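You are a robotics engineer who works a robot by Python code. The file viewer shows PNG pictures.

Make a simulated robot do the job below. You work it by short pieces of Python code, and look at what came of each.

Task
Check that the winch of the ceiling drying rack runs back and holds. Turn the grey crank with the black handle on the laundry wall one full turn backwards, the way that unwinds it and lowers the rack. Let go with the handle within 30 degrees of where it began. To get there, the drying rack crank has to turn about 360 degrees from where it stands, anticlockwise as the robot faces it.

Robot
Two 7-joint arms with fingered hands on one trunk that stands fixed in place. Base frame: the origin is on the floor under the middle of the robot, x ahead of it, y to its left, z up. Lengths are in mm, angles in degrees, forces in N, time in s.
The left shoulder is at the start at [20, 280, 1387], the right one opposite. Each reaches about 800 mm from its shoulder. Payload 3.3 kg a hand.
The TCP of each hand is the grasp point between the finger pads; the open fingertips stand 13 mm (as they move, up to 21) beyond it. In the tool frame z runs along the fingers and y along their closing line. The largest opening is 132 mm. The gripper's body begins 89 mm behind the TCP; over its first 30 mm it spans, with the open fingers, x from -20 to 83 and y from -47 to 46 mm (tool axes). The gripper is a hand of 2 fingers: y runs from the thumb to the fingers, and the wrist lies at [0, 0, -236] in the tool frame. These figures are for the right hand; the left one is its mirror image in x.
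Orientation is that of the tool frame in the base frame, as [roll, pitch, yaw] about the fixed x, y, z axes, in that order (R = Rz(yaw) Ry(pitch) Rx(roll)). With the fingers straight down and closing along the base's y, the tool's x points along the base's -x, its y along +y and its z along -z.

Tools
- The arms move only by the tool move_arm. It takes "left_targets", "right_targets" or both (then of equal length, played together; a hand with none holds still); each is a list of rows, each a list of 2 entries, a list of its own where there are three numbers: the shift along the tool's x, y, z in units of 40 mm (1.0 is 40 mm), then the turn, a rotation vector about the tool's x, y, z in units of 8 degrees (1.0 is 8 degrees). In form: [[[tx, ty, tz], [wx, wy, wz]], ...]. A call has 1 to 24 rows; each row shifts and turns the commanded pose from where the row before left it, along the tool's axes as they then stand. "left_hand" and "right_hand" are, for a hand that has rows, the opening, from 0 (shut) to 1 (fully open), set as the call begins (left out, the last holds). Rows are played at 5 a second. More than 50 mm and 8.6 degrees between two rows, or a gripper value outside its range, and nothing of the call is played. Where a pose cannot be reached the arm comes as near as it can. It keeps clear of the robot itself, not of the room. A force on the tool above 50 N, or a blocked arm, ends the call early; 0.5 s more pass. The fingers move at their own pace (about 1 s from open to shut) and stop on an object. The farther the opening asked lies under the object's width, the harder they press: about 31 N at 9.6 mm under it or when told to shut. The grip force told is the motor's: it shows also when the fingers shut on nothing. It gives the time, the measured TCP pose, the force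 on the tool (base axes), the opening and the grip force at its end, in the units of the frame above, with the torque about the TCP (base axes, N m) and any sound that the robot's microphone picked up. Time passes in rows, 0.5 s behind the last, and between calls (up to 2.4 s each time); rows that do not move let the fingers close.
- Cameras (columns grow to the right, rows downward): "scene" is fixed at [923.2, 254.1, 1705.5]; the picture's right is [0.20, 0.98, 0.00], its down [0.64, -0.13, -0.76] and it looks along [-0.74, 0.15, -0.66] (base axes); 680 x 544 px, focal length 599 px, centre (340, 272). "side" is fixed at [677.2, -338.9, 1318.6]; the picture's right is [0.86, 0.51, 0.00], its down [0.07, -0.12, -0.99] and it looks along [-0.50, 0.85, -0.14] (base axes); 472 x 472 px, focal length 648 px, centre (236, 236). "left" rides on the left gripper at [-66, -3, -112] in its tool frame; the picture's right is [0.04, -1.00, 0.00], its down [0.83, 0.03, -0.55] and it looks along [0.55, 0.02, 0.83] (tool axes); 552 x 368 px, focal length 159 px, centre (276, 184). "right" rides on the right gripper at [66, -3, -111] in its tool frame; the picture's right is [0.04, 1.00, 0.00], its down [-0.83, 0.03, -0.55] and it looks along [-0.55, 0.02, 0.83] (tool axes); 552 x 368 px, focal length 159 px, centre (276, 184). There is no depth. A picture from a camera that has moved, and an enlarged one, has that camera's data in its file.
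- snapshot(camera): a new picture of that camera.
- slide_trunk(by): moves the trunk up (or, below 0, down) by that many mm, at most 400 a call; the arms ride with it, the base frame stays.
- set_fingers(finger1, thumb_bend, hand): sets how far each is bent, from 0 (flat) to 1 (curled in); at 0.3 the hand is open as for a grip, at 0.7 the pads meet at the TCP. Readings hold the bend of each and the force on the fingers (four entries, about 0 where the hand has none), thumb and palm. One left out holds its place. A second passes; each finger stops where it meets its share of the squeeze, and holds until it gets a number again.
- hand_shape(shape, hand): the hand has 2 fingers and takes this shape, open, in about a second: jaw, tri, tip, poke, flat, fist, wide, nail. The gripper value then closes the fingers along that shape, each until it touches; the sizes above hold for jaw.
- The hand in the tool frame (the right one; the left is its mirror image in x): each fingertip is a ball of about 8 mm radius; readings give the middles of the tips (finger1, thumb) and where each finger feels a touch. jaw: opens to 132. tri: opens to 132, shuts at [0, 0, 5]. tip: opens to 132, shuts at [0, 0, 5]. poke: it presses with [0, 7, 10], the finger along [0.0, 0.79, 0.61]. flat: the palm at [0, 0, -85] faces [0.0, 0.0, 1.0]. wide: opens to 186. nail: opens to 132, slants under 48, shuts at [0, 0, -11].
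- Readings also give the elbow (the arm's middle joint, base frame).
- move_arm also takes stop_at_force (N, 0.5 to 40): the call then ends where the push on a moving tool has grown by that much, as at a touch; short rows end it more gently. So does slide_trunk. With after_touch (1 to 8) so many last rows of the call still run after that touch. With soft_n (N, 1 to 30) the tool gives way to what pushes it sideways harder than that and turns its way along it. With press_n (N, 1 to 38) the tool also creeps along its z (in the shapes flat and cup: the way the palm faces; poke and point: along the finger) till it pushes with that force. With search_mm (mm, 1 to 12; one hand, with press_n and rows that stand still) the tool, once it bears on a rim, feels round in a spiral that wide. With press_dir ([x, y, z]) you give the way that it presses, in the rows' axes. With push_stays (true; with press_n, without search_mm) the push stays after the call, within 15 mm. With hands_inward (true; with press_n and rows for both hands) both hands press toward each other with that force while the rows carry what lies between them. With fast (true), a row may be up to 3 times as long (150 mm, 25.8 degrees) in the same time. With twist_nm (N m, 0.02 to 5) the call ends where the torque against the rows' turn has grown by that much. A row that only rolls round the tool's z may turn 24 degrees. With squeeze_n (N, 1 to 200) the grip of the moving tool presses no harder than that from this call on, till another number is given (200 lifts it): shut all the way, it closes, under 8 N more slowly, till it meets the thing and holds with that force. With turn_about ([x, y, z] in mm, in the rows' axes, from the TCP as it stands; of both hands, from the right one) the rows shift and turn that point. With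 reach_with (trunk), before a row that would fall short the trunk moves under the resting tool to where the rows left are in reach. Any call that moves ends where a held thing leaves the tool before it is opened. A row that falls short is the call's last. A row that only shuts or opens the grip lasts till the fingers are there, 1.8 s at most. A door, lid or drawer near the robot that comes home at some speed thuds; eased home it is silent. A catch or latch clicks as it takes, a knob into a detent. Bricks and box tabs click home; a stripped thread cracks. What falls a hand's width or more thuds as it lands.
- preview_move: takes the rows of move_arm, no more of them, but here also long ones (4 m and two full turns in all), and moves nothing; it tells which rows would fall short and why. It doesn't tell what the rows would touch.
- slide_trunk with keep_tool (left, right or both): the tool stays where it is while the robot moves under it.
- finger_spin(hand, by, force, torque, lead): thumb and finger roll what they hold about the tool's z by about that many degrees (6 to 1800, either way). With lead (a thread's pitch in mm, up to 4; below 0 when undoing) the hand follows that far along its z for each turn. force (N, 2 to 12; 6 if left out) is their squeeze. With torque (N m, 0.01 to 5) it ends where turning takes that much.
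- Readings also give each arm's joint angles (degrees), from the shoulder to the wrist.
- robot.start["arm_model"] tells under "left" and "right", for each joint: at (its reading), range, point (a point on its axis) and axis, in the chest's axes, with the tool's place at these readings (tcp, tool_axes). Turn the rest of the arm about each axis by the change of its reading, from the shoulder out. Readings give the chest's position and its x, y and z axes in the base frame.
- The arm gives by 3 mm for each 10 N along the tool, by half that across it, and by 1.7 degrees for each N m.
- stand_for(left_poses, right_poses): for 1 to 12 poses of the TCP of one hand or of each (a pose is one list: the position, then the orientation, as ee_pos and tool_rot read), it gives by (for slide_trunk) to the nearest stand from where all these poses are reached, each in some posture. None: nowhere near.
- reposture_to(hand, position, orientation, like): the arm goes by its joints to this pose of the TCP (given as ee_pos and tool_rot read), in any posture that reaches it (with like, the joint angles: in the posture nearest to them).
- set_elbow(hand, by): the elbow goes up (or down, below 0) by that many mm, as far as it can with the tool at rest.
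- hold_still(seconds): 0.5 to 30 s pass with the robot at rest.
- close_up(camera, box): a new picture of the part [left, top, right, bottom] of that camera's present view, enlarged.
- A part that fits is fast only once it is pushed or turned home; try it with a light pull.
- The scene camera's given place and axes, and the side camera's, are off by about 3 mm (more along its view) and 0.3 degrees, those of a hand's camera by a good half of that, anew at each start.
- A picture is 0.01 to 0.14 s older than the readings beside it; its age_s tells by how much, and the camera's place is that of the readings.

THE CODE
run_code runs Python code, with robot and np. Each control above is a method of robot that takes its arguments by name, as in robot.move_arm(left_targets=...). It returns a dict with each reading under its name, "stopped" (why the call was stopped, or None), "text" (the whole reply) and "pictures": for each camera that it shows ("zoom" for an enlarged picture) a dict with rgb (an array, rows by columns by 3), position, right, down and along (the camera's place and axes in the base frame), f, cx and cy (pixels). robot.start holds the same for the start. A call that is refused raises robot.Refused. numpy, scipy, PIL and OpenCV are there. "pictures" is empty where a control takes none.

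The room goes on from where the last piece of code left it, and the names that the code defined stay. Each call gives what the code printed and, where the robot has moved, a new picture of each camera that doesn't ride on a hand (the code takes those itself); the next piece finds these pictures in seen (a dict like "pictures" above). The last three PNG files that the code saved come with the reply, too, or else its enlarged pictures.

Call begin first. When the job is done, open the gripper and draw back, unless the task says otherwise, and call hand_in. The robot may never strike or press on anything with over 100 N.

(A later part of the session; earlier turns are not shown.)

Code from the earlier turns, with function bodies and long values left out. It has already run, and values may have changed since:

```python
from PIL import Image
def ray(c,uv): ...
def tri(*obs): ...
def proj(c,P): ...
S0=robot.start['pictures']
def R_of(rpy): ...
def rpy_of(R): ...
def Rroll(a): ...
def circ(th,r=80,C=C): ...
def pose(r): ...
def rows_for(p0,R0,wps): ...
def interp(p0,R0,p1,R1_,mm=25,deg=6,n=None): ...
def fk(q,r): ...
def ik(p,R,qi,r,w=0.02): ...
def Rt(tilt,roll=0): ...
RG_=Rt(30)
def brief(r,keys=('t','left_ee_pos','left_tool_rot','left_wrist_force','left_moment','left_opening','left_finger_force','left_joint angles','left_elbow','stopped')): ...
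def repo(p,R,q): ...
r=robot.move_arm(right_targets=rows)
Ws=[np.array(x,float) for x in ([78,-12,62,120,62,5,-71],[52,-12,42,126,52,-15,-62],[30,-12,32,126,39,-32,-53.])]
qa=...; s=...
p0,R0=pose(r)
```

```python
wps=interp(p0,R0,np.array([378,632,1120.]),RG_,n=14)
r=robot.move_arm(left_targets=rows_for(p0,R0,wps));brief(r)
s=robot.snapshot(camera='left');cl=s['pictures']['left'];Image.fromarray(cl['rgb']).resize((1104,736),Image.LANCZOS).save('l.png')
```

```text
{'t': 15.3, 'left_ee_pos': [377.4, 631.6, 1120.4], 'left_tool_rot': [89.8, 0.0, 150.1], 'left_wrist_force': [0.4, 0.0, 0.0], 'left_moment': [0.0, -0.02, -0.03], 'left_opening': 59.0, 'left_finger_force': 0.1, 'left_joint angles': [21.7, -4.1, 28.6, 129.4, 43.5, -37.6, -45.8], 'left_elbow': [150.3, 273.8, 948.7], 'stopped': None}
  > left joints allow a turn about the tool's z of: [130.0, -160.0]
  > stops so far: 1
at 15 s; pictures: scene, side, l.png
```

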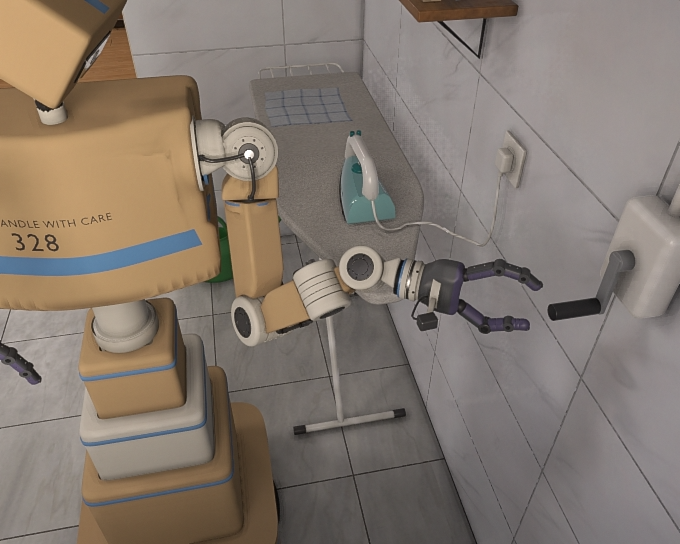

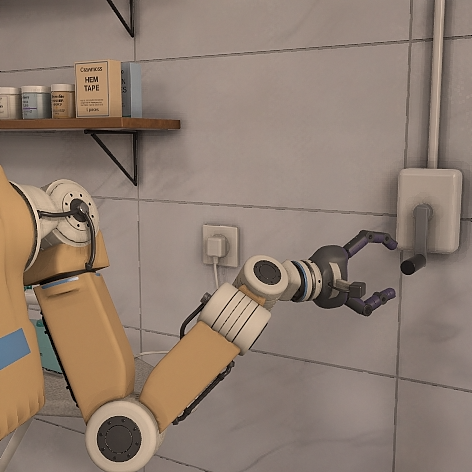

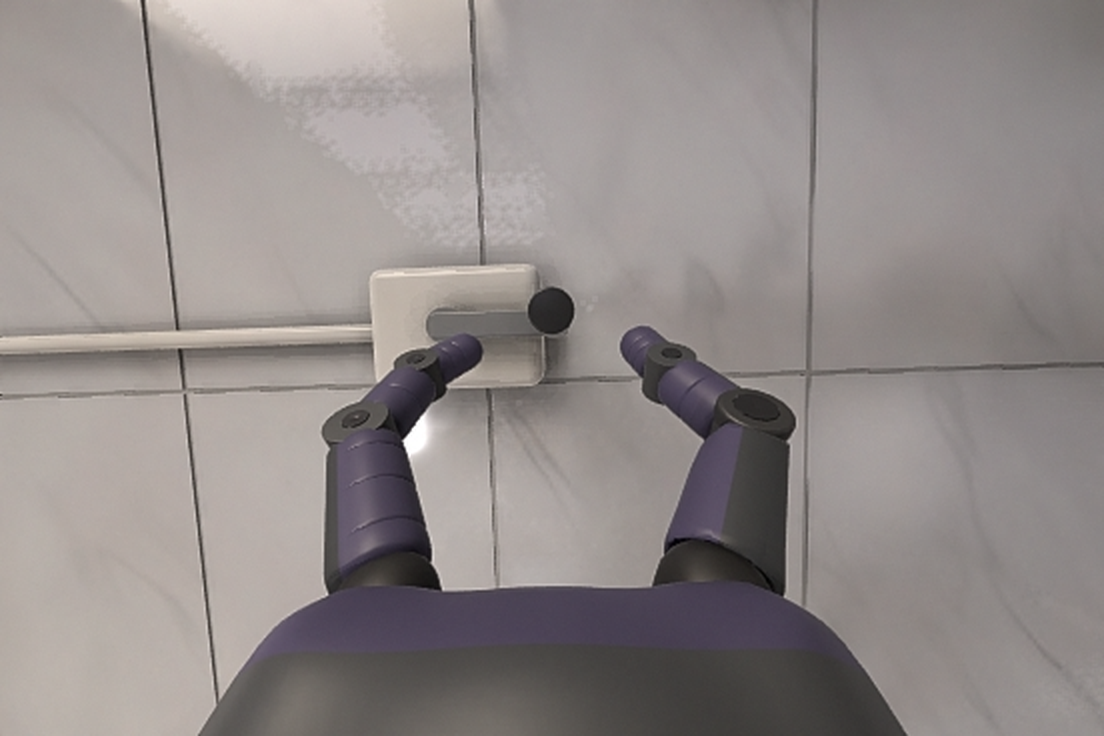

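```python
z1=robot.close_up(camera='left',box=[180,125,300,205])['pictures']['zoom']
z2=robot.close_up(camera='scene',box=[490,230,650,358])['pictures']['zoom']
z3=robot.close_up(camera='side',box=[350,190,470,310])['pictures']['zoom']
print({a:b for a,b in z1.items() if a!='rgb'})
for nm,P in (('end',[402,661,1120]),('base',[402,730,1120]),('hub',[402,731,1200])):
    print(nm,proj(z1,P),proj(z2,P),proj(z3,P))
pp,RR=pose(r)
for t in r['left_fingertips']:
    P=pp+RR@np.array(t);print('tip',P,proj(z1,P),proj(z2,P),proj(z3,P))
```

```text
{'position': array([ 379.2,  503.8, 1118. ]), 'right': array([-0.03,  0.02, -1.  ]), 'down': array([-1.  , -0.06,  0.03]), 'along': array([-0.06,  1.  ,  0.03]), 'f': 731.4, 'cx': 441.6, 'cy': 271.4, 'age_s': 0.054}
end [446.37 116.9 ] [258.61 342.97] [232.26 310.16]
base [450.3  149.78] [451.56 313.21] [278.23 282.76]
hub [193.1  159.44] [526.79 127.  ] [286.75  94.29]
tip [ 379.23  634.78 1156.91] [243.09 231.13] [177.04 224.2 ] [159.48 223.39]
tip [ 380.22  635.9  1082.32] [658.53 211.63] [135.51 388.18] [156.3 408.4]
at 15 s; pictures: 045_zoom.png, 046_zoom.png, 047_zoom.png
```

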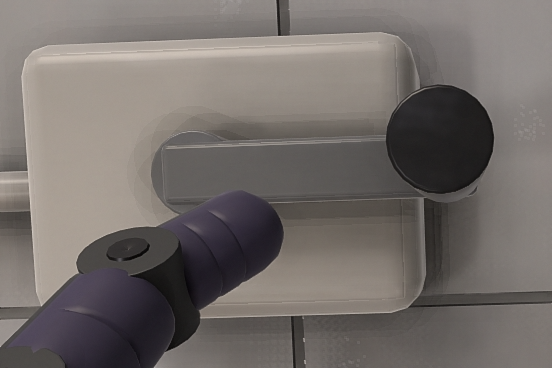

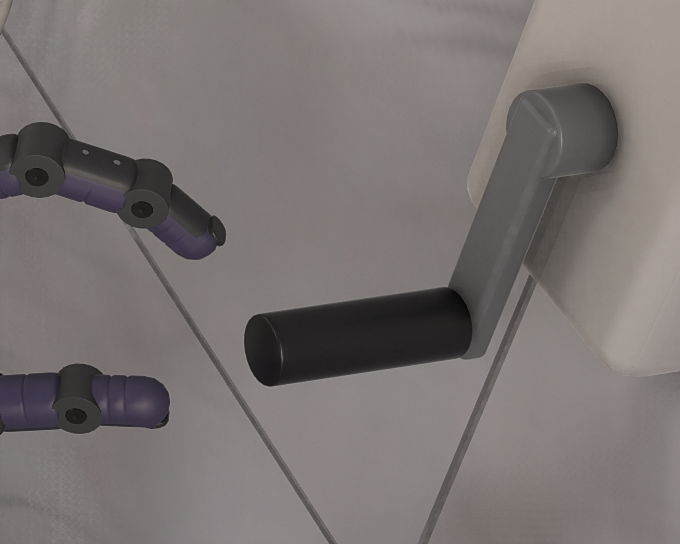

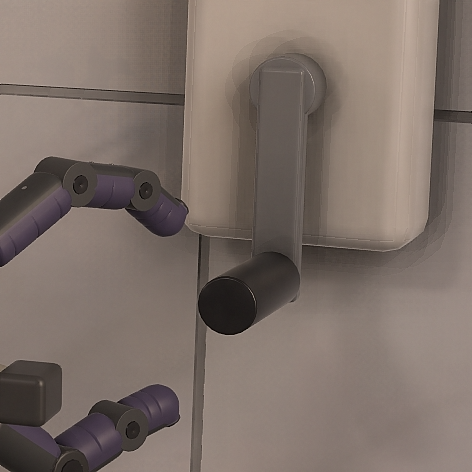

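```python
def shifted(c,du,dv): d=dict(c);d['cx']=c['cx']+du;d['cy']=c['cy']+dv;return d
c2=shifted(z2,14,13);c3=shifted(z3,4,-6)
E,e=tri((z1,(440,139)),(c2,(264,350)),(c3,(227,305)));print('end',E,e)
B,e=tri((z1,(446,165)),(c2,(455,322)),(c3,(274,278)));print('base',B,e)
H,e=tri((z1,(192,174)),(c2,(531,134)),(c3,(282,87)));print('hub',H,e)
def on_y(c,uv,y): p,d=ray(c,uv);return p+d*(y-p[1])/d[1]
print('end',on_y(z1,(440,139),E[1]),'hub',on_y(z1,(192,173),H[1]+3))
bx=[on_y(z1,uv,758) for uv in ((22,50),(405,33),(425,312),(38,322))];print(np.array(bx),np.mean(bx,0))
```

```text
end [ 398.22  659.69 1120.31] [1.5, 0.6, 0.9]
base [ 398.48  728.04 1120.2 ] [1.7, 0.8, 0.9]
hub [ 398.15  730.   1200.15] [0.7, 0.5, 0.6]
end [ 397.26  659.69 1121.48] hub [ 398.    733.   1201.31]
[[ 444.41  758.   1267.39]
 [ 444.93  758.   1134.42]
 [ 348.93  758.   1130.93]
 [ 349.56  758.   1268.38]] [ 396.95  758.   1200.28]
at 15 s; pictures: none, as the robot has not moved
```

```python
cmd=(np.array([378,632,1120.]),RG_)
def go(wps,**kw):
    global cmd,r
    r=robot.move_arm(left_targets=rows_for(cmd[0],cmd[1],wps),**kw)
    cmd=pose(r) if r['stopped'] else (np.array(wps[-1][0],float),wps[-1][1])
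    brief(r);return r
G0=np.array([396.6,693,1121.0])
go(interp(*cmd,G0,RG_,mm=8)+[(G0,RG_)],stop_at_force=8)
z1=robot.close_up(camera='left',box=[186,115,366,235])['pictures']['zoom']
z2=robot.close_up(camera='scene',box=[490,230,650,358])['pictures']['zoom']
```

```text
{'t': 18.3, 'left_ee_pos': [395.7, 694.5, 1120.4], 'left_tool_rot': [89.7, 0.1, 150.1], 'left_wrist_force': [-0.1, 0.9, -0.3], 'left_moment': [-0.01, 0.01, 0.01], 'left_opening': 59.0, 'left_finger_force': 0.0, 'left_joint angles': [22.5, 7.3, 34.1, 117.0, 34.3, -39.9, -30.4], 'left_elbow': [147.6, 332.9, 954.4], 'stopped': None}
  > left joints allow a turn about the tool's z of: [170.0, -260.0]
  > stops so far: 1
at 18 s; pictures: scene, side, 049_zoom.png, 050_zoom.png
```

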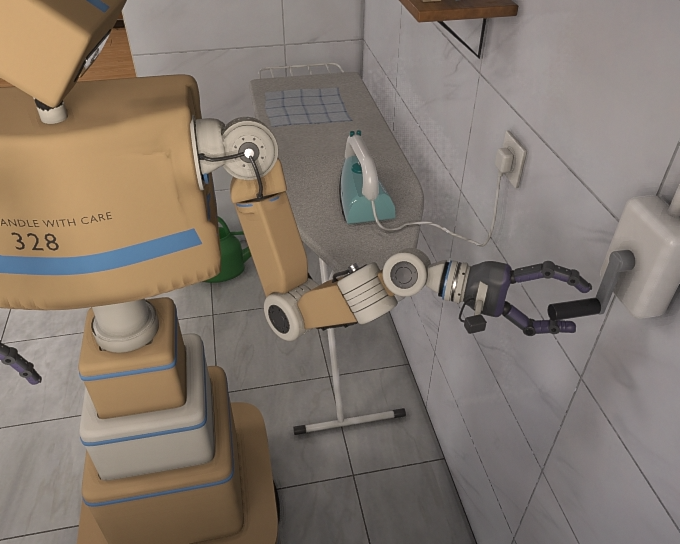

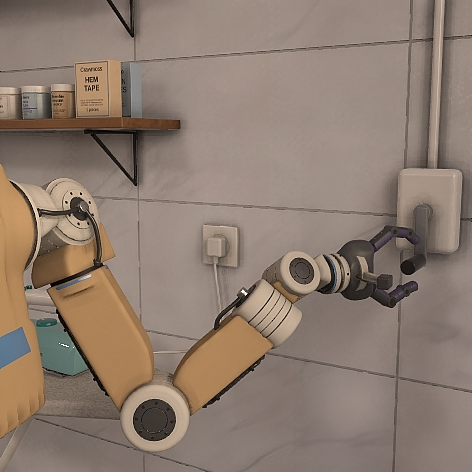

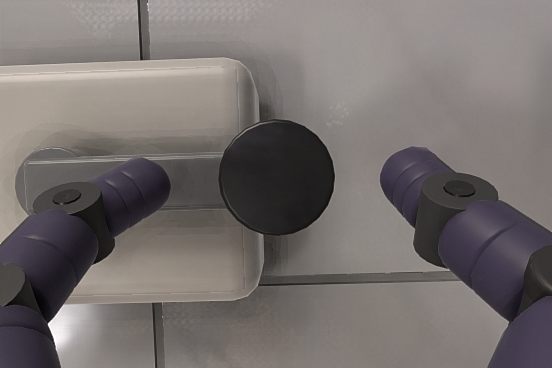

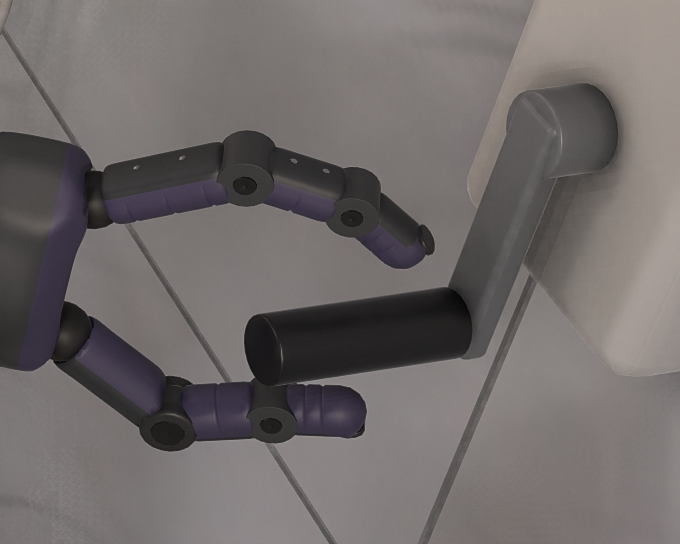

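```python
def on_z(c,uv,z): p,d=ray(c,uv);return p+d*(z-p[2])/d[2]
for uv in ((372,297),(345,272),(310,242),(282,212),(272,180)): print('board edge',on_z(S0['scene'],uv,885).round(0))
go([(G0,RG_)]*6,left_hand=0.0)
print(r['left_finger forces'],r['left_fingertips'])
z1=robot.close_up(camera='left',box=[186,115,366,235])['pictures']['zoom']
z2=robot.close_up(camera='scene',box=[490,230,650,358])['pictures']['zoom']
```

```text
board edge [ 84. 493. 885.]
board edge [ -1. 456. 885.]
board edge [-116.  401.  885.]
board edge [-243.  355.  885.]
board edge [-387.  349.  885.]
{'t': 21.0, 'left_ee_pos': [398.2, 694.0, 1121.1], 'left_tool_rot': [89.8, 0.0, 150.1], 'left_wrist_force': [-0.8, 1.5, -0.4], 'left_moment': [0.02, -0.03, 0.0], 'left_opening': 17.8, 'left_finger_force': 31.7, 'left_joint angles': [22.4, 7.3, 34.1, 117.1, 34.3, -39.8, -30.4], 'left_elbow': [147.6, 332.9, 954.4], 'stopped': None}
  > left joints allow a turn about the tool's z of: [170.0, -260.0]
  > stops so far: 1
[27.4, 0.0, 0.0, 0.0, 29.0, 0.1] [[0.2, 14.7, 5.0], [-0.4, -17.8, 4.1]]
at 21 s; pictures: scene, side, 053_zoom.png, 054_zoom.png
```

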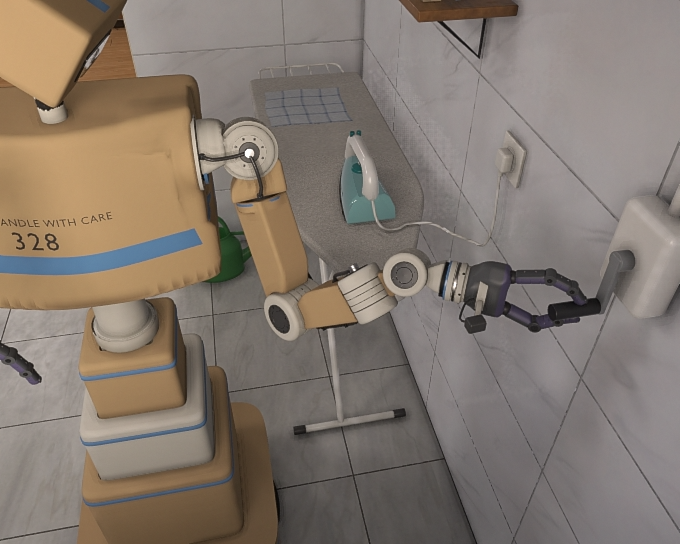

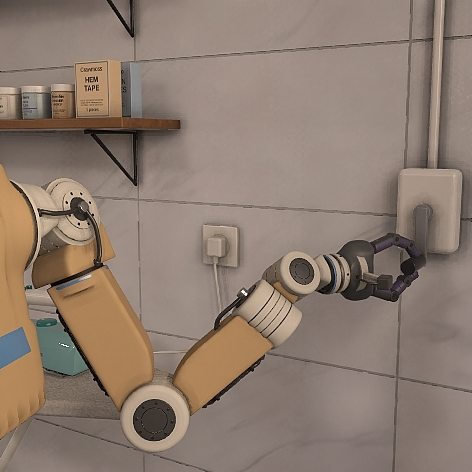

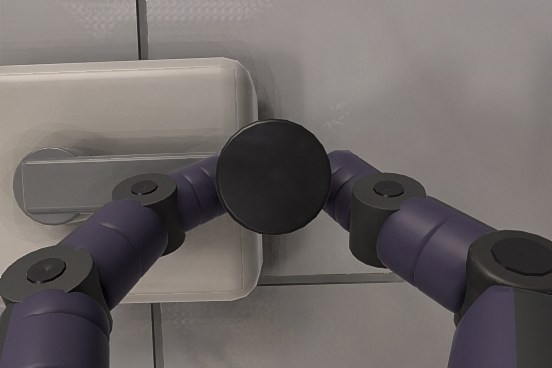

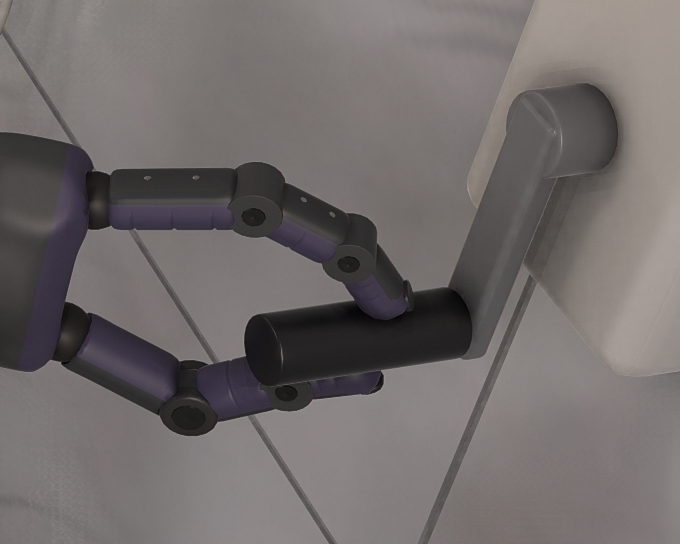

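```python
CC=G0+np.array([0,0,80.])
def hp(t): return circ(t,80,CC)
def look():
    z1=robot.close_up(camera='left',box=[156,95,396,255])['pictures']['zoom']
    print(r['left_finger forces'],r['left_fingertips']);return z1
def turn(a,b,step=3,f=22):
    ts=np.arange(a+step,b+0.01,step)
    go([(hp(t),RG_) for t in ts]+[(hp(b),RG_)]*2,stop_at_force=f)
    d=np.array(r['left_ee_pos'])-CC;th=np.degrees(np.arctan2(d[0],-d[2]))%360;t=np.radians(th)
    F=np.array(r['left_wrist_force'])
    print('angle',round(th,1),'radius',round(np.hypot(d[0],d[2]),1),'F tang',round(F@[np.cos(t),0,np.sin(t)],1),'F rad',round(F@[np.sin(t),0,-np.cos(t)],1))
turn(0,30);z1=look()
```

```text
{'t': 23.6, 'left_ee_pos': [435.9, 694.7, 1130.2], 'left_tool_rot': [89.9, 0.3, 150.2], 'left_wrist_force': [-3.0, 0.9, -4.6], 'left_moment': [-0.04, -0.06, 0.04], 'left_opening': 18.4, 'left_finger_force': 31.4, 'left_joint angles': [29.6, 7.6, 30.4, 109.2, 37.5, -36.1, -33.3], 'left_elbow': [183.5, 331.2, 970.3], 'stopped': None}
  > left joints allow a turn about the tool's z of: [180.0, -270.0]
  > stops so far: 1
angle 29.0 radius 81.0 F tang -4.9 F rad 2.6
[24.9, 0.1, 0.1, 0.0, 31.4, 0.0] [[0.5, 13.7, 3.9], [0.4, -19.1, 4.4]]
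at 24 s; pictures: scene, side, 057_zoom.png
```

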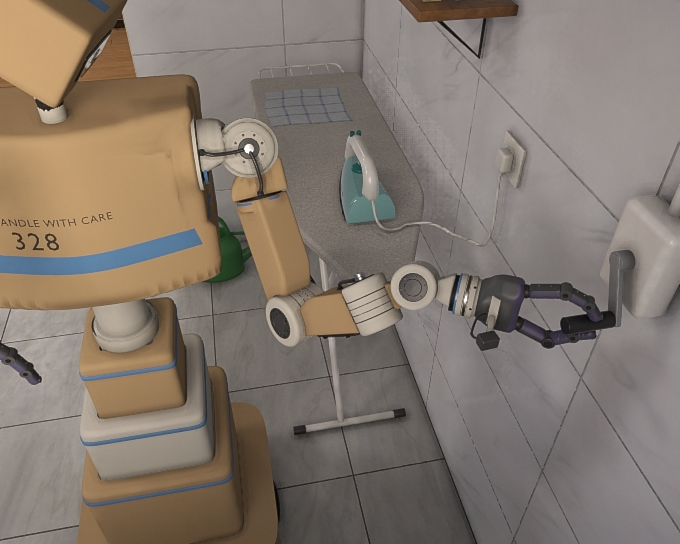

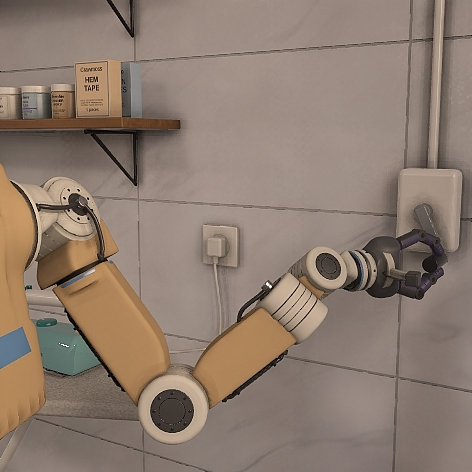

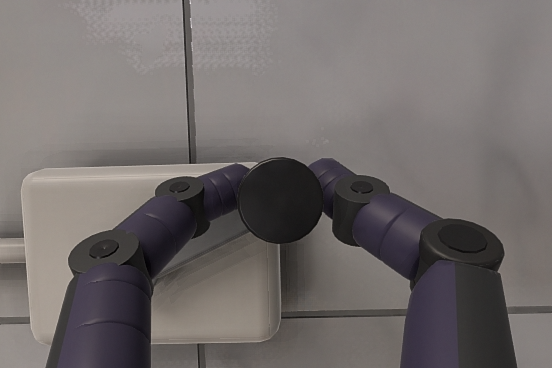

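```python
import cv2
def handle_xy(c):
    g=c['rgb'].astype(float);gr=g.mean(2)
    m=((gr<62)&(np.abs(g[...,2]-g[...,1])<9)).astype(np.uint8)
    m=cv2.morphologyEx(m,cv2.MORPH_CLOSE,np.ones((5,5),np.uint8))
    D=cv2.distanceTransform(m,cv2.DIST_L2,5)
    h,w=D.shape;D[:, :int(w*.35)]=0;D[:,int(w*.65):]=0;D[int(h*.8):]=0
    v,u=np.unravel_index(D.argmax(),D.shape);return (u,v),D.max()
def report(c):
    uv,rad=handle_xy(c);P=on_y(c,uv,659.7);pp,RR=pose(r)
    tips=np.array([pp+RR@np.array(t) for t in r['left_fingertips']])
    d=P-np.array([397.7,0,1200.7])
    print('uv',uv,rad,'handle',P,'angle',round(np.degrees(np.arctan2(d[0],-d[2]))%360,1),'rad',round(np.hypot(d[0],d[2]),1),'handle - tips mid',(P-tips.mean(0))[[0,2]])
report(z1)
print(r['text'])
r=robot.hold_still(seconds=2);brief(r)
z1=look();report(z1)
z2=robot.close_up(camera='scene',box=[520,240,660,360])
z3=robot.close_up(camera='side',box=[372,195,472,305])
```

```text
uv (np.int64(280), np.int64(200)) 42.741093 handle [ 431.68  659.7  1127.93] angle 25.0 rad 80.3 handle - tips mid [-5.91  0.43]
t: 23.6
left_ee_pos: [435.9, 694.7, 1130.2]
left_tool_rot: [89.9, 0.3, 150.2]
left_wrist_force: [-3.0, 0.9, -4.6]
left_mean force: [-3.82, 0.32, -5.5]
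left_moment: [-0.04, -0.06, 0.04]
left_opening: 18.4
left_finger_force: 31.4
left_shape: jaw
left_bend: [0.67, 0.64]
left_finger forces: [24.9, 0.1, 0.1, 0.0, 31.4, 0.0]
left_fingertips: [[0.5, 13.7, 3.9], [0.4, -19.1, 4.4]]
left_touch: [[0.8, 9.4, 2.9], [1.0, -13.6, 3.6]]
left_joint angles: [29.6, 7.6, 30.4, 109.2, 37.5, -36.1, -33.3]
left_elbow: [183.5, 331.2, 970.3]
right_ee_pos: [301.3, -134.0, 1034.9]
right_tool_rot: [-179.9, -0.7, -180.0]
right_wrist_force: [0.7, -0.4, -0.2]
right_mean force: [-0.1, 0.02, 0.31]
right_moment: [0.0, 0.0, 0.01]
right_opening: 131.6
right_finger_force: 0.1
right_shape: jaw
right_bend: [0.3, 0.3]
right_finger forces: [0.1, 0.0, 0.0, 0.0, 0.0, 0.0]
right_fingertips: [[0.1, 74.1, 5.3], [0.1, -73.7, 5.5]]
right_joint angles: [127.5, 17.3, -102.3, 120.6, -70.6, 29.6, 104.6]
right_elbow: [260.5, -341.0, 1377.6]
left joints allow a turn about the tool's z of: [180.0, -270.0]
trunk travel left (down, up): [-494.0, 267.0]
chest position: [8.2, 2.6, 1211.9]
chest axes: [[0.9997, -0.0001, -0.0242], [0.0001, 1.0, -0.0017], [0.0242, 0.0017, 0.9997]]
stops so far: 1
{'t': 25.6, 'left_ee_pos': [436.7, 695.5, 1131.5], 'left_tool_rot': [89.9, 0.2, 150.1], 'left_wrist_force': [0.1, 0.7, -6.8], 'left_moment': [-0.1, -0.06, -0.03], 'left_opening': 18.7, 'left_finger_force': 31.1, 'left_joint angles': [29.6, 7.6, 30.4, 109.3, 37.5, -36.1, -33.4], 'left_elbow': [183.5, 331.2, 970.3], 'stopped': None}
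  > stops so far: 1
[24.3, 0.0, 0.1, 0.1, 33.7, 0.0] [[-0.5, 13.4, 4.0], [0.4, -19.1, 4.4]]
uv (np.int64(281), np.int64(201)) 42.344193 handle [ 432.15  659.7  1128.43] angle 25.5 rad 80.1 handle - tips mid [-6.7  -0.23]
at 26 s; pictures: scene, side, 060_zoom.png, 061_zoom.png, 062_zoom.png
```

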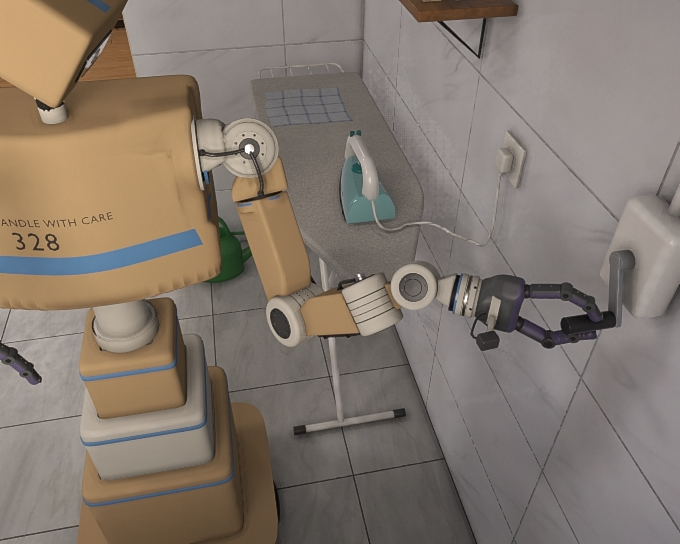

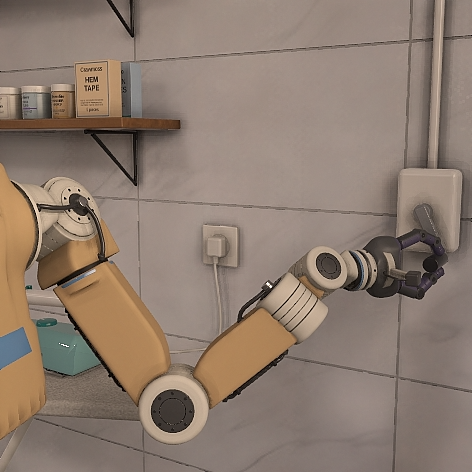

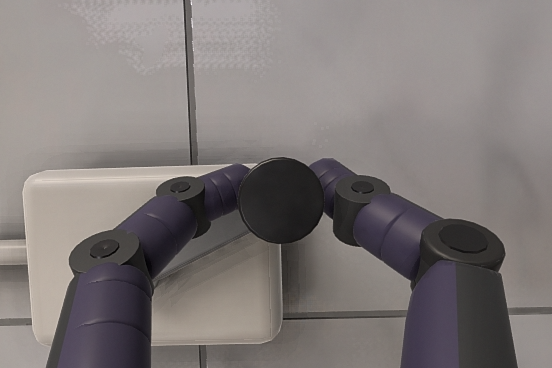

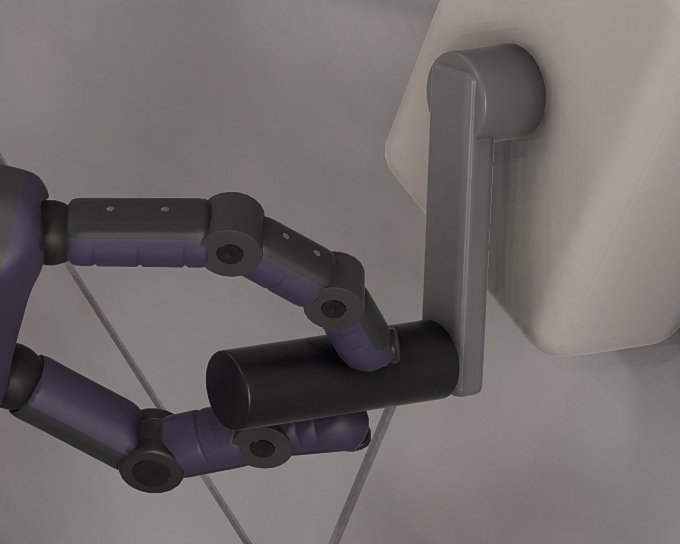

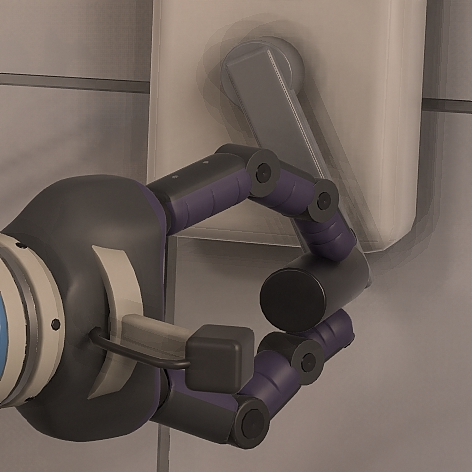

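```python
HUB=np.array([397.7,693,1200.7])
# take the side load off first, then open
p=circ(25.5,80,HUB)+np.array([4,0,1.5])
go([(p,RG_)]*2)
go([(p,RG_)]*4,left_hand=0.36)
z1=look();report(z1)
```

```text
{'t': 26.1, 'left_ee_pos': [436.7, 695.4, 1131.2], 'left_tool_rot': [89.7, 0.1, 150.1], 'left_wrist_force': [-0.5, 2.3, -4.1], 'left_moment': [-0.03, -0.02, -0.01], 'left_opening': 18.8, 'left_finger_force': 31.2, 'left_joint angles': [29.4, 7.6, 30.4, 109.3, 37.3, -35.9, -33.2], 'left_elbow': [182.0, 334.2, 973.4], 'stopped': None}
  > left joints allow a turn about the tool's z of: [180.0, -270.0]
  > stops so far: 1
{'t': 28.3, 'left_ee_pos': [436.7, 695.3, 1131.4], 'left_tool_rot': [89.8, 0.1, 150.0], 'left_wrist_force': [-0.3, 0.1, -0.2], 'left_moment': [0.02, -0.02, 0.02], 'left_opening': 47.3, 'left_finger_force': 0.0, 'left_joint angles': [29.4, 7.8, 30.5, 109.0, 37.2, -35.9, -33.1], 'left_elbow': [179.1, 333.1, 971.7], 'stopped': None}
  > left joints allow a turn about the tool's z of: [180.0, -270.0]
  > stops so far: 1
[0.0, 0.0, 0.0, 0.1, 0.1, 0.0] [[-0.5, 32.3, 5.1], [0.3, -33.6, 4.9]]
uv (np.int64(280), np.int64(200)) 42.36589 handle [ 432.9   659.7  1129.14] angle 26.2 rad 79.7 handle - tips mid [-6.39 -1.63]
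at 28 s; pictures: scene, side, 066_zoom.png
```

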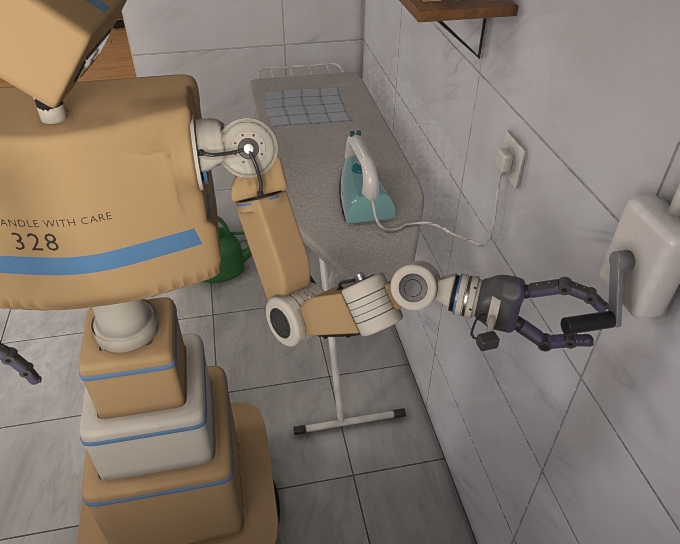

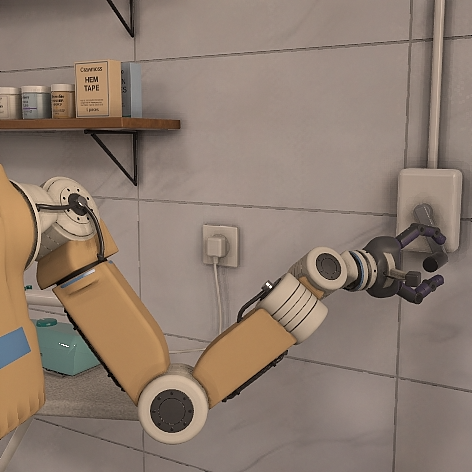

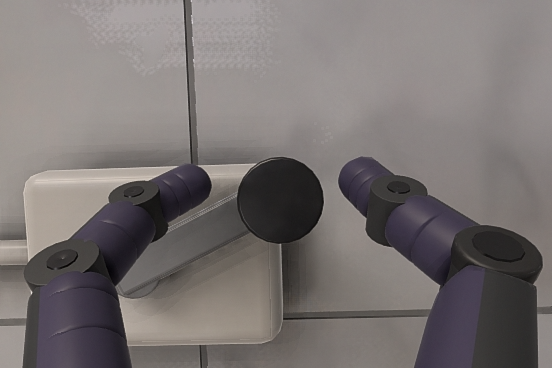

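```python
p=cmd[0]+np.array([-6,0,-1.0])
go([(p,RG_)]*3)
go([(p,RG_)]*4,left_hand=0.0)
def look2():
    c=robot.close_up(camera='left',box=[156,95,396,255])['pictures']['zoom'];report(c)
    print(r['left_finger forces'],r['left_fingertips'],r.get('left_touch'),r.get('left_mean force'));return c
look2()
CC=p-(circ(26,80,np.zeros(3)));print('CC',CC)
turn(26,56);z1=look2()
```

```text
{'t': 29.0, 'left_ee_pos': [430.8, 693.9, 1129.5], 'left_tool_rot': [89.8, 0.1, 150.0], 'left_wrist_force': [0.0, 0.6, 0.0], 'left_moment': [0.01, -0.01, 0.0], 'left_opening': 47.3, 'left_finger_force': 0.0, 'left_joint angles': [28.4, 7.7, 30.9, 110.4, 36.9, -36.6, -33.0], 'left_elbow': [176.9, 331.5, 970.7], 'stopped': None}
  > left joints allow a turn about the tool's z of: [180.0, -270.0]
  > stops so far: 1
{'t': 31.0, 'left_ee_pos': [431.0, 694.4, 1128.8], 'left_tool_rot': [89.8, 0.1, 150.0], 'left_wrist_force': [1.3, 2.1, 1.0], 'left_moment': [0.05, 0.0, -0.02], 'left_opening': 19.8, 'left_finger_force': 31.1, 'left_joint angles': [28.4, 7.7, 30.9, 110.4, 36.9, -36.6, -32.9], 'left_elbow': [175.7, 333.7, 968.8], 'stopped': None}
  > left joints allow a turn about the tool's z of: [180.0, -270.0]
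  > stops so far: 1
uv (np.int64(273), np.int64(179)) 42.96899 handle [ 432.5   659.7  1127.97] angle 25.6 rad 80.6 handle - tips mid [-0.56  0.5 ]
[27.1, 0.0, 0.0, 0.0, 29.2, 0.0] [[0.0, 15.2, 5.7], [0.8, -17.9, 3.9]] [[0.1, 11.4, 5.3], [-0.1, -13.2, 4.3]] [0.17, 0.6, 0.06]
CC [ 395.07  693.   1200.9 ]
{'t': 33.6, 'left_ee_pos': [461.0, 694.2, 1152.9], 'left_tool_rot': [89.9, 0.8, 150.3], 'left_wrist_force': [-2.7, 3.2, -9.0], 'left_moment': [-0.13, -0.38, 0.0], 'left_opening': 21.2, 'left_finger_force': 31.4, 'left_joint angles': [36.3, 8.5, 27.8, 104.6, 40.8, -35.4, -36.8], 'left_elbow': [207.4, 338.1, 991.3], 'stopped': None}
  > left joints allow a turn about the tool's z of: [360.0, -280.0]
  > stops so far: 1
angle 53.9 radius 81.5 F tang -8.9 F rad 3.1
uv (np.int64(283), np.int64(185)) 42.741093 handle [ 460.55  659.7  1150.92] angle 51.6 rad 80.2 handle - tips mid [-2.59  1.37]
[27.9, 0.0, 0.1, 0.1, 35.9, 0.1] [[0.0, 12.6, 3.2], [0.2, -19.3, 5.6]] [[-0.5, 9.3, 3.3], [0.3, -15.0, 3.4]] [-3.5, 2.36, -8.52]
at 34 s; pictures: scene, side, 070_zoom.png, 072_zoom.png
```

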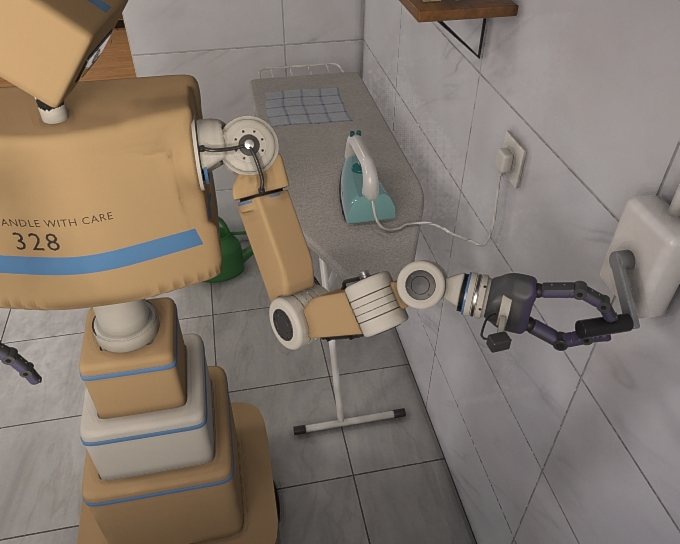

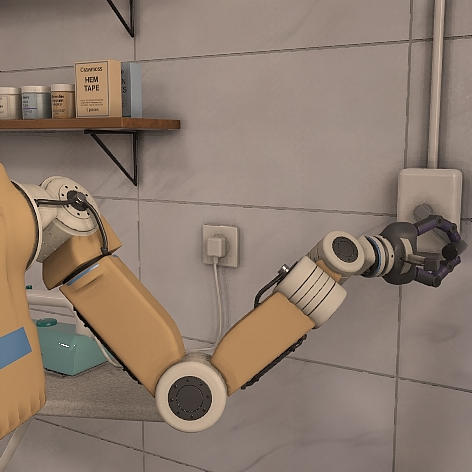

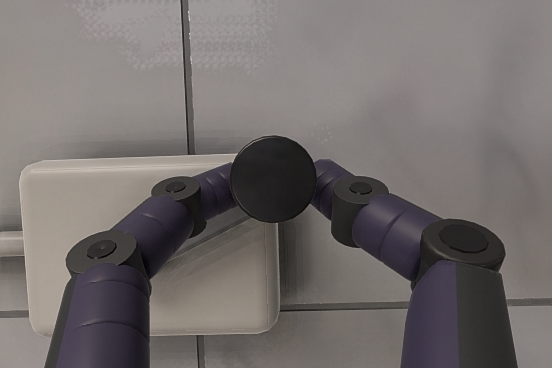

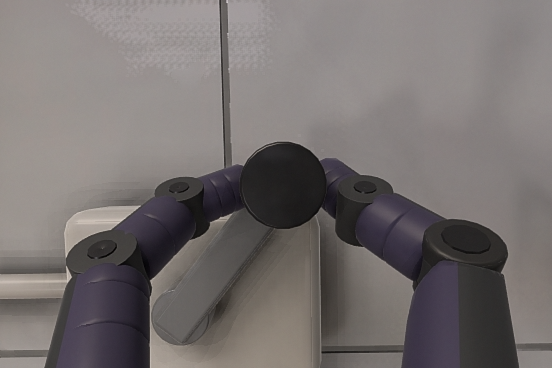

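```python
HX=np.array([397.7,0,1200.7])
def measure():
    c=robot.snapshot(camera='left')['pictures']['left']
    crop=cv2.resize(c['rgb'][95:255,156:396],(552,368),interpolation=cv2.INTER_CUBIC)
    d=dict(c);d['rgb']=crop;d['f']=c['f']*2.3;d['cx']=(c['cx']-156)*2.3;d['cy']=(c['cy']-95)*2.3
    uv,rad=handle_xy(d);P=on_y(d,uv,659.7);pp,RR=pose(r)
    tips=np.array([pp+RR@np.array(t) for t in r['left_fingertips']]).mean(0)
    e=P-HX;ang=np.degrees(np.arctan2(e[0],-e[2]))%360;off=P-tips
    print(f'   handle uv {int(uv[0])},{int(uv[1])} r {rad:.0f} | crank {ang:.1f} deg, radius {np.hypot(e[0],e[2]):.1f} | off x {off[0]:.1f} z {off[2]:.1f}')
    assert 36<rad<48 and 76<np.hypot(e[0],e[2])<84,'bad detection'
    shots.append(crop)
    return ang,off
def go(wps,quiet=True,**kw):
    global cmd,r
    r=robot.move_arm(left_targets=rows_for(cmd[0],cmd[1],wps),**kw)
    cmd=pose(r) if r['stopped'] else (np.array(wps[-1][0],float),wps[-1][1])
    extra=[l for l in r['text'].split('\n') if not l.startswith(('left','right_','t:','chest','trunk','stops so far'))]
    if not quiet or r['stopped'] or extra: print('  ',r['left_ee_pos'],'F',r['left_wrist_force'],'M',r['left_moment'],'open',r['left_opening'],'elbow',r['left_elbow'],r['stopped'],extra)
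    return r
OFF=np.array([-2.6,0,0.2])   # commanded TCP minus handle axis for a centred grip
def hpos(t,bias=0): return circ(t,80,HUB)+OFF+np.array([bias,0,0])
def regrip(ang,bias=0):
    go([cmd]*3,left_hand=0.34)
    a,_=measure()
    go([(hpos(a,bias),RG_)]*3)
    go([cmd]*4,left_hand=0.0,quiet=False)
    return a
def stroke(a,b,bias=0):
    n=int(np.ceil((b-a)/3))
    go([(hpos(t,bias),RG_) for t in np.linspace(a,b,n+1)[1:]]+[(hpos(b,bias),RG_)],stop_at_force=22,quiet=False)
    assert not r['stopped']
    return measure()
def sheet():
    ims=shots[-6:];ims=ims+[np.zeros_like(ims[0])]*(-len(ims)%2)
    Image.fromarray(np.vstack([np.hstack(ims[i:i+2]) for i in range(0,len(ims),2)])).save('sheet.png')
shots=[]
ang,off=stroke(56,86)
if abs(off[0])<3.5: ang,off=stroke(86,116)
sheet()
```

```text
[481.8, 694.5, 1192.5] F [16.2, 4.4, -9.8] M [-0.05, -0.31, -0.08] open 19.4 elbow [236.4, 341.6, 1022.5] None []
   handle uv 294,203 r 41 | crank 81.0 deg, radius 80.9 | off x -5.8 z 1.6
at 36 s; pictures: scene, side, sheet.png
```

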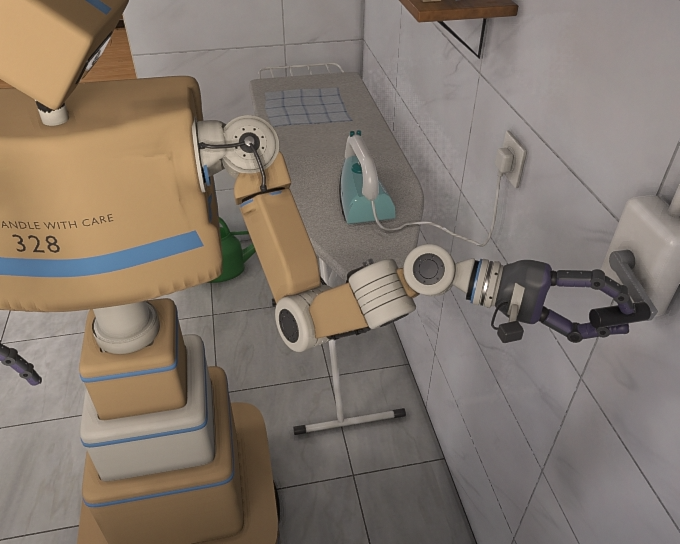

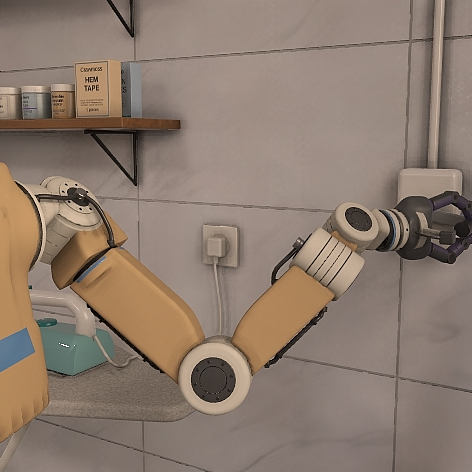

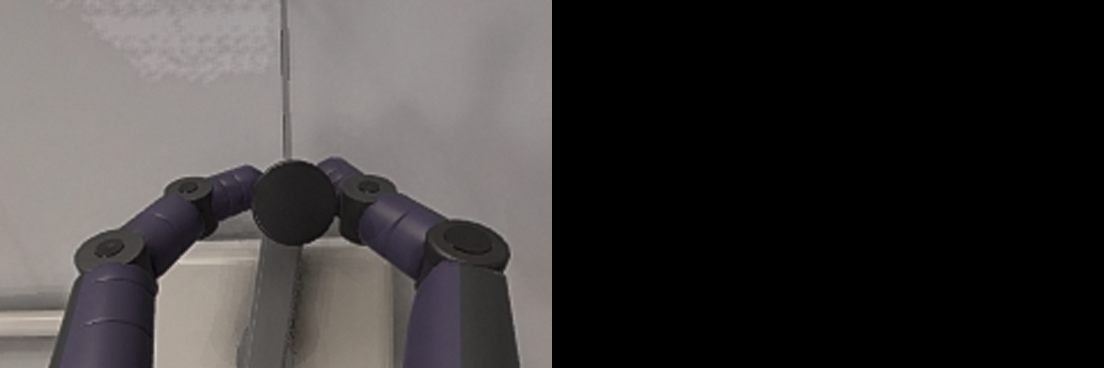

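```python
go([(hpos(82),RG_)]*2,quiet=False)
go([cmd]*4,left_hand=0.42,quiet=False)
shots=[];ang,off=measure()
def apos(t): return circ(t,80,HUB)+np.array([-0.3,0,0.2])
for roll0,end in ((0,225),(0,270),(90,360),(70,360)):
    wps=[(apos(ang),Rt(0,0)),(apos(ang),Rt(0,roll0))]+[(apos(t),Rt(0,roll0-(t-ang))) for t in np.linspace(ang,end,21)[1:]]
    print(roll0,end,robot.preview_move(left_targets=rows_for(*cmd,wps))['text'].split('\n')[0])
    q=np.array(r['left_joint angles']);Q=[];EL=[]
    for pp,RR in wps: q,e=ik(pp,RR,q,r);Q.append(q);EL.append(fk(q,r)[2][3])
    print(np.min(Q,0).round(0),np.max(Q,0).round(0),np.min(EL,0).round(0),np.max(EL,0).round(0))
```

```text
[481.5, 694.9, 1190.4] F [18.0, 5.8, -2.0] M [-0.03, -0.27, -0.05] open 18.7 elbow [235.4, 346.0, 1021.3] None []
   [485.0, 694.5, 1192.7] F [0.0, -1.0, 1.1] M [0.0, 0.03, 0.0] open 55.6 elbow [238.5, 345.5, 1022.2] None []
   handle uv 290,212 r 41 | crank 81.6 deg, radius 80.5 | off x -10.3 z -2.8
0 225 every row is in reach
[ 68. -11.  24.  56.  44.  -2. -36.] [ 74.   5.  45. 108.  67.  12.  62.] [ 299.  243. 1123.] [ 309.  314. 1151.]
0 270 every row is in reach
[ 63. -15.  24.  56.  35.  -5. -36.] [ 74.   5.  54. 115.  67.  12. 112.] [ 284.  222. 1092.] [ 309.  314. 1151.]
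90 360 every row is in reach
[  47.  -11.    6.   49.   41.  -10. -115.] [ 71.  12.  49. 113.  78.  10. 135.] [ 247.  245. 1025.] [ 302.  342. 1142.]
70 360 every row is in reach
[ 49. -13.   9.  51.  36.  -9. -97.] [ 72.  11.  54. 114.  76.  12. 152.] [ 253.  236. 1034.] [ 303.  337. 1142.]
at 40 s; pictures: scene, side
```

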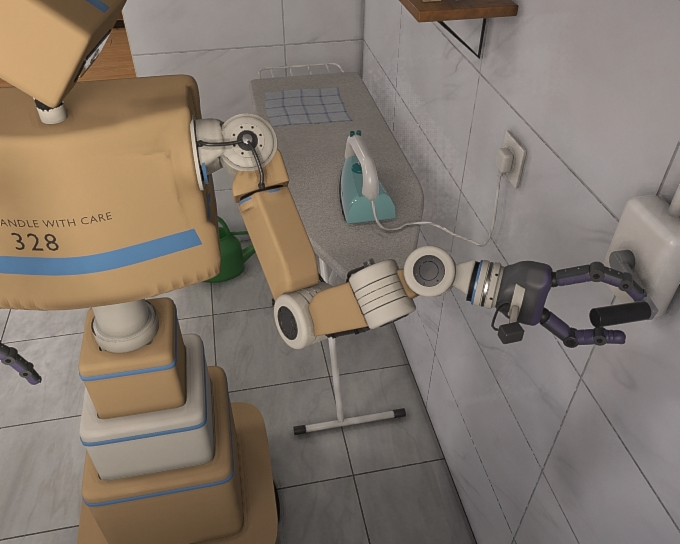

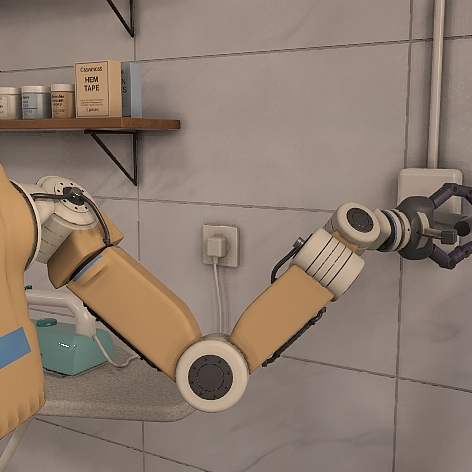

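```python
def settle(p,R,n=2):
    global cmd
    for i in range(n):
        cmd=pose(r)
        go(interp(*cmd,p,R,mm=8,deg=4)+[(p,R)],quiet=False)
        e=np.array(r['left_ee_pos'])-p
        if np.linalg.norm(e)<1.2: break
    cmd=(np.array(p,float),R)
cmd=pose(r)
A0=81.6
settle(apos(A0),RG_,1)
settle(apos(A0),Rt(0,0),2)
print(r['left_joint angles'],r['left_tool_rot'])
zl=robot.close_up(camera='left',box=[156,115,396,275])['pictures']['zoom']
for y in (659.7,698,729): print(proj(zl,[apos(A0)[0],y,apos(A0)[2]]))
z2=robot.close_up(camera='scene',box=[530,230,680,350])
```

```text
[466.7, 692.3, 1187.0] F [-0.2, 0.2, -0.4] M [0.0, 0.01, 0.01] open 55.4 elbow [230.0, 339.2, 1010.9] None []
   [476.6, 692.0, 1189.5] F [-0.2, -0.2, 0.1] M [0.01, -0.02, -0.03] open 55.4 elbow [298.2, 317.6, 1116.3] None []
[66.4, 5.0, 21.8, 59.9, 68.4, 6.4, -37.3] [89.9, -0.3, -180.0]
[280.22 201.01]
[279.38 132.02]
[278.95  96.61]
at 43 s; pictures: scene, side, 087_zoom.png, 088_zoom.png
```

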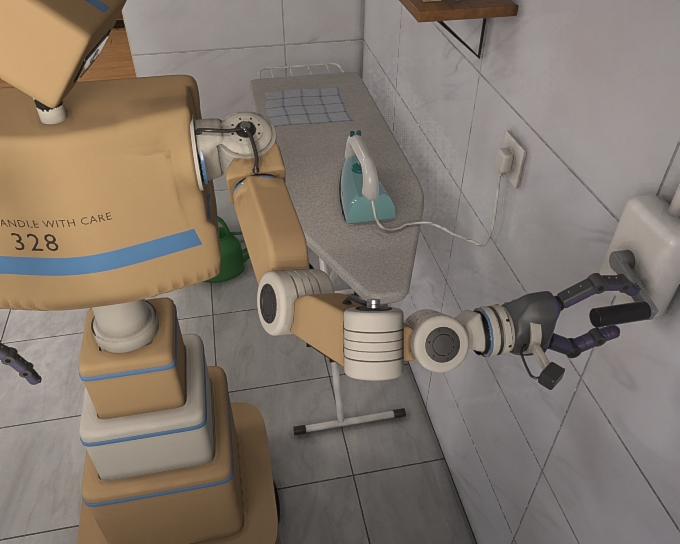

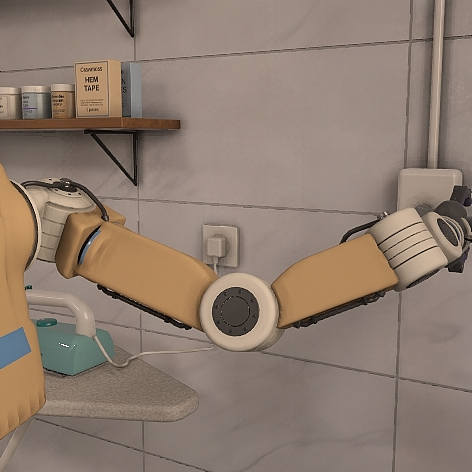

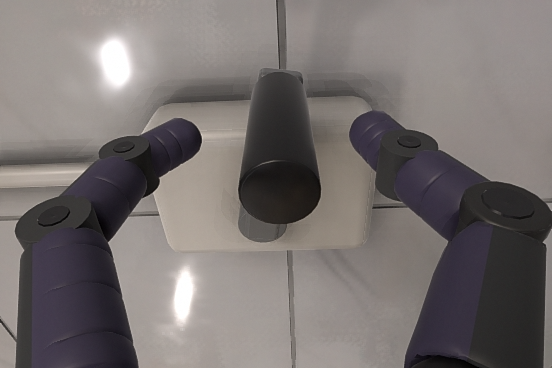

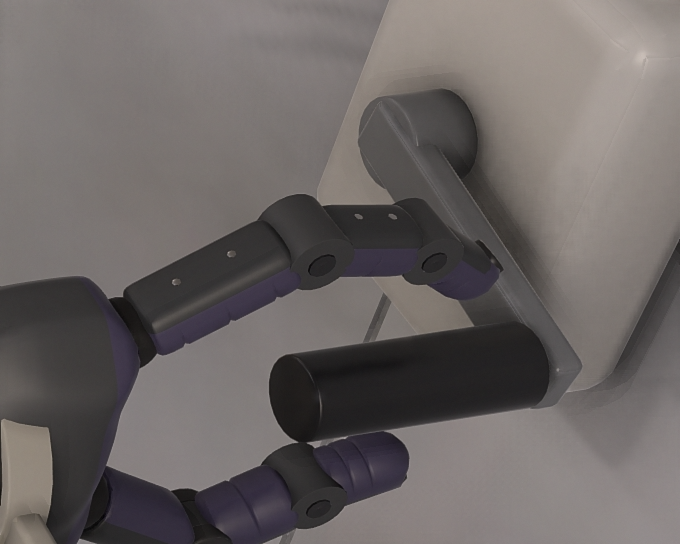

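```python
def apos(t): return circ(t,80,HUB)+np.array([0.3,0,0.0])
go([(apos(A0),Rt(0,0))]*2)
go([cmd]*5,left_hand=0.0,quiet=False)
shots=[]
def snap():
    c=robot.close_up(camera='left',box=[156,115,396,275])['pictures']['zoom'];shots.append(c['rgb']);return c
snap()
ROLL0,AREF=0,A0
def apose(t): return (apos(t),Rt(0,ROLL0-(t-AREF)))
def rstroke(a,b):
    n=int(np.ceil((b-a)/3))
    go([apose(t) for t in np.linspace(a,b,n+1)[1:]]+[apose(b)],stop_at_force=20,quiet=False)
    d=np.array(r['left_ee_pos'])-HUB;th=np.degrees(np.arctan2(d[0],-d[2]))%360;t=np.radians(th);F=np.array(r['left_wrist_force'])
    print('hand angle',round(th,1),'radius',round(np.hypot(d[0],d[2]),1),'Ft',round(F@[np.cos(t),0,np.sin(t)],1),'Fr',round(F@[np.sin(t),0,-np.cos(t)],1),r['left_joint angles'],r['left_finger forces'])
    snap();assert not r['stopped']
rstroke(A0,130);sheet()
```

```text
[474.6, 694.9, 1188.9] F [-2.2, 0.7, -0.2] M [-0.04, 0.01, 0.0] open 18.3 elbow [298.5, 315.5, 1116.4] None []
   [456.8, 693.9, 1249.7] F [-2.9, 1.7, -9.1] M [-0.04, -0.07, 0.05] open 18.7 elbow [308.7, 299.4, 1145.1] None []
hand angle 129.7 radius 76.8 Ft -5.2 Fr -8.0 [72.6, 0.6, 29.4, 70.6, 61.9, 9.0, -5.9] [27.7, 0.1, 0.0, 0.1, 30.2, 0.0]
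at 50 s; pictures: scene, side, sheet.png
```

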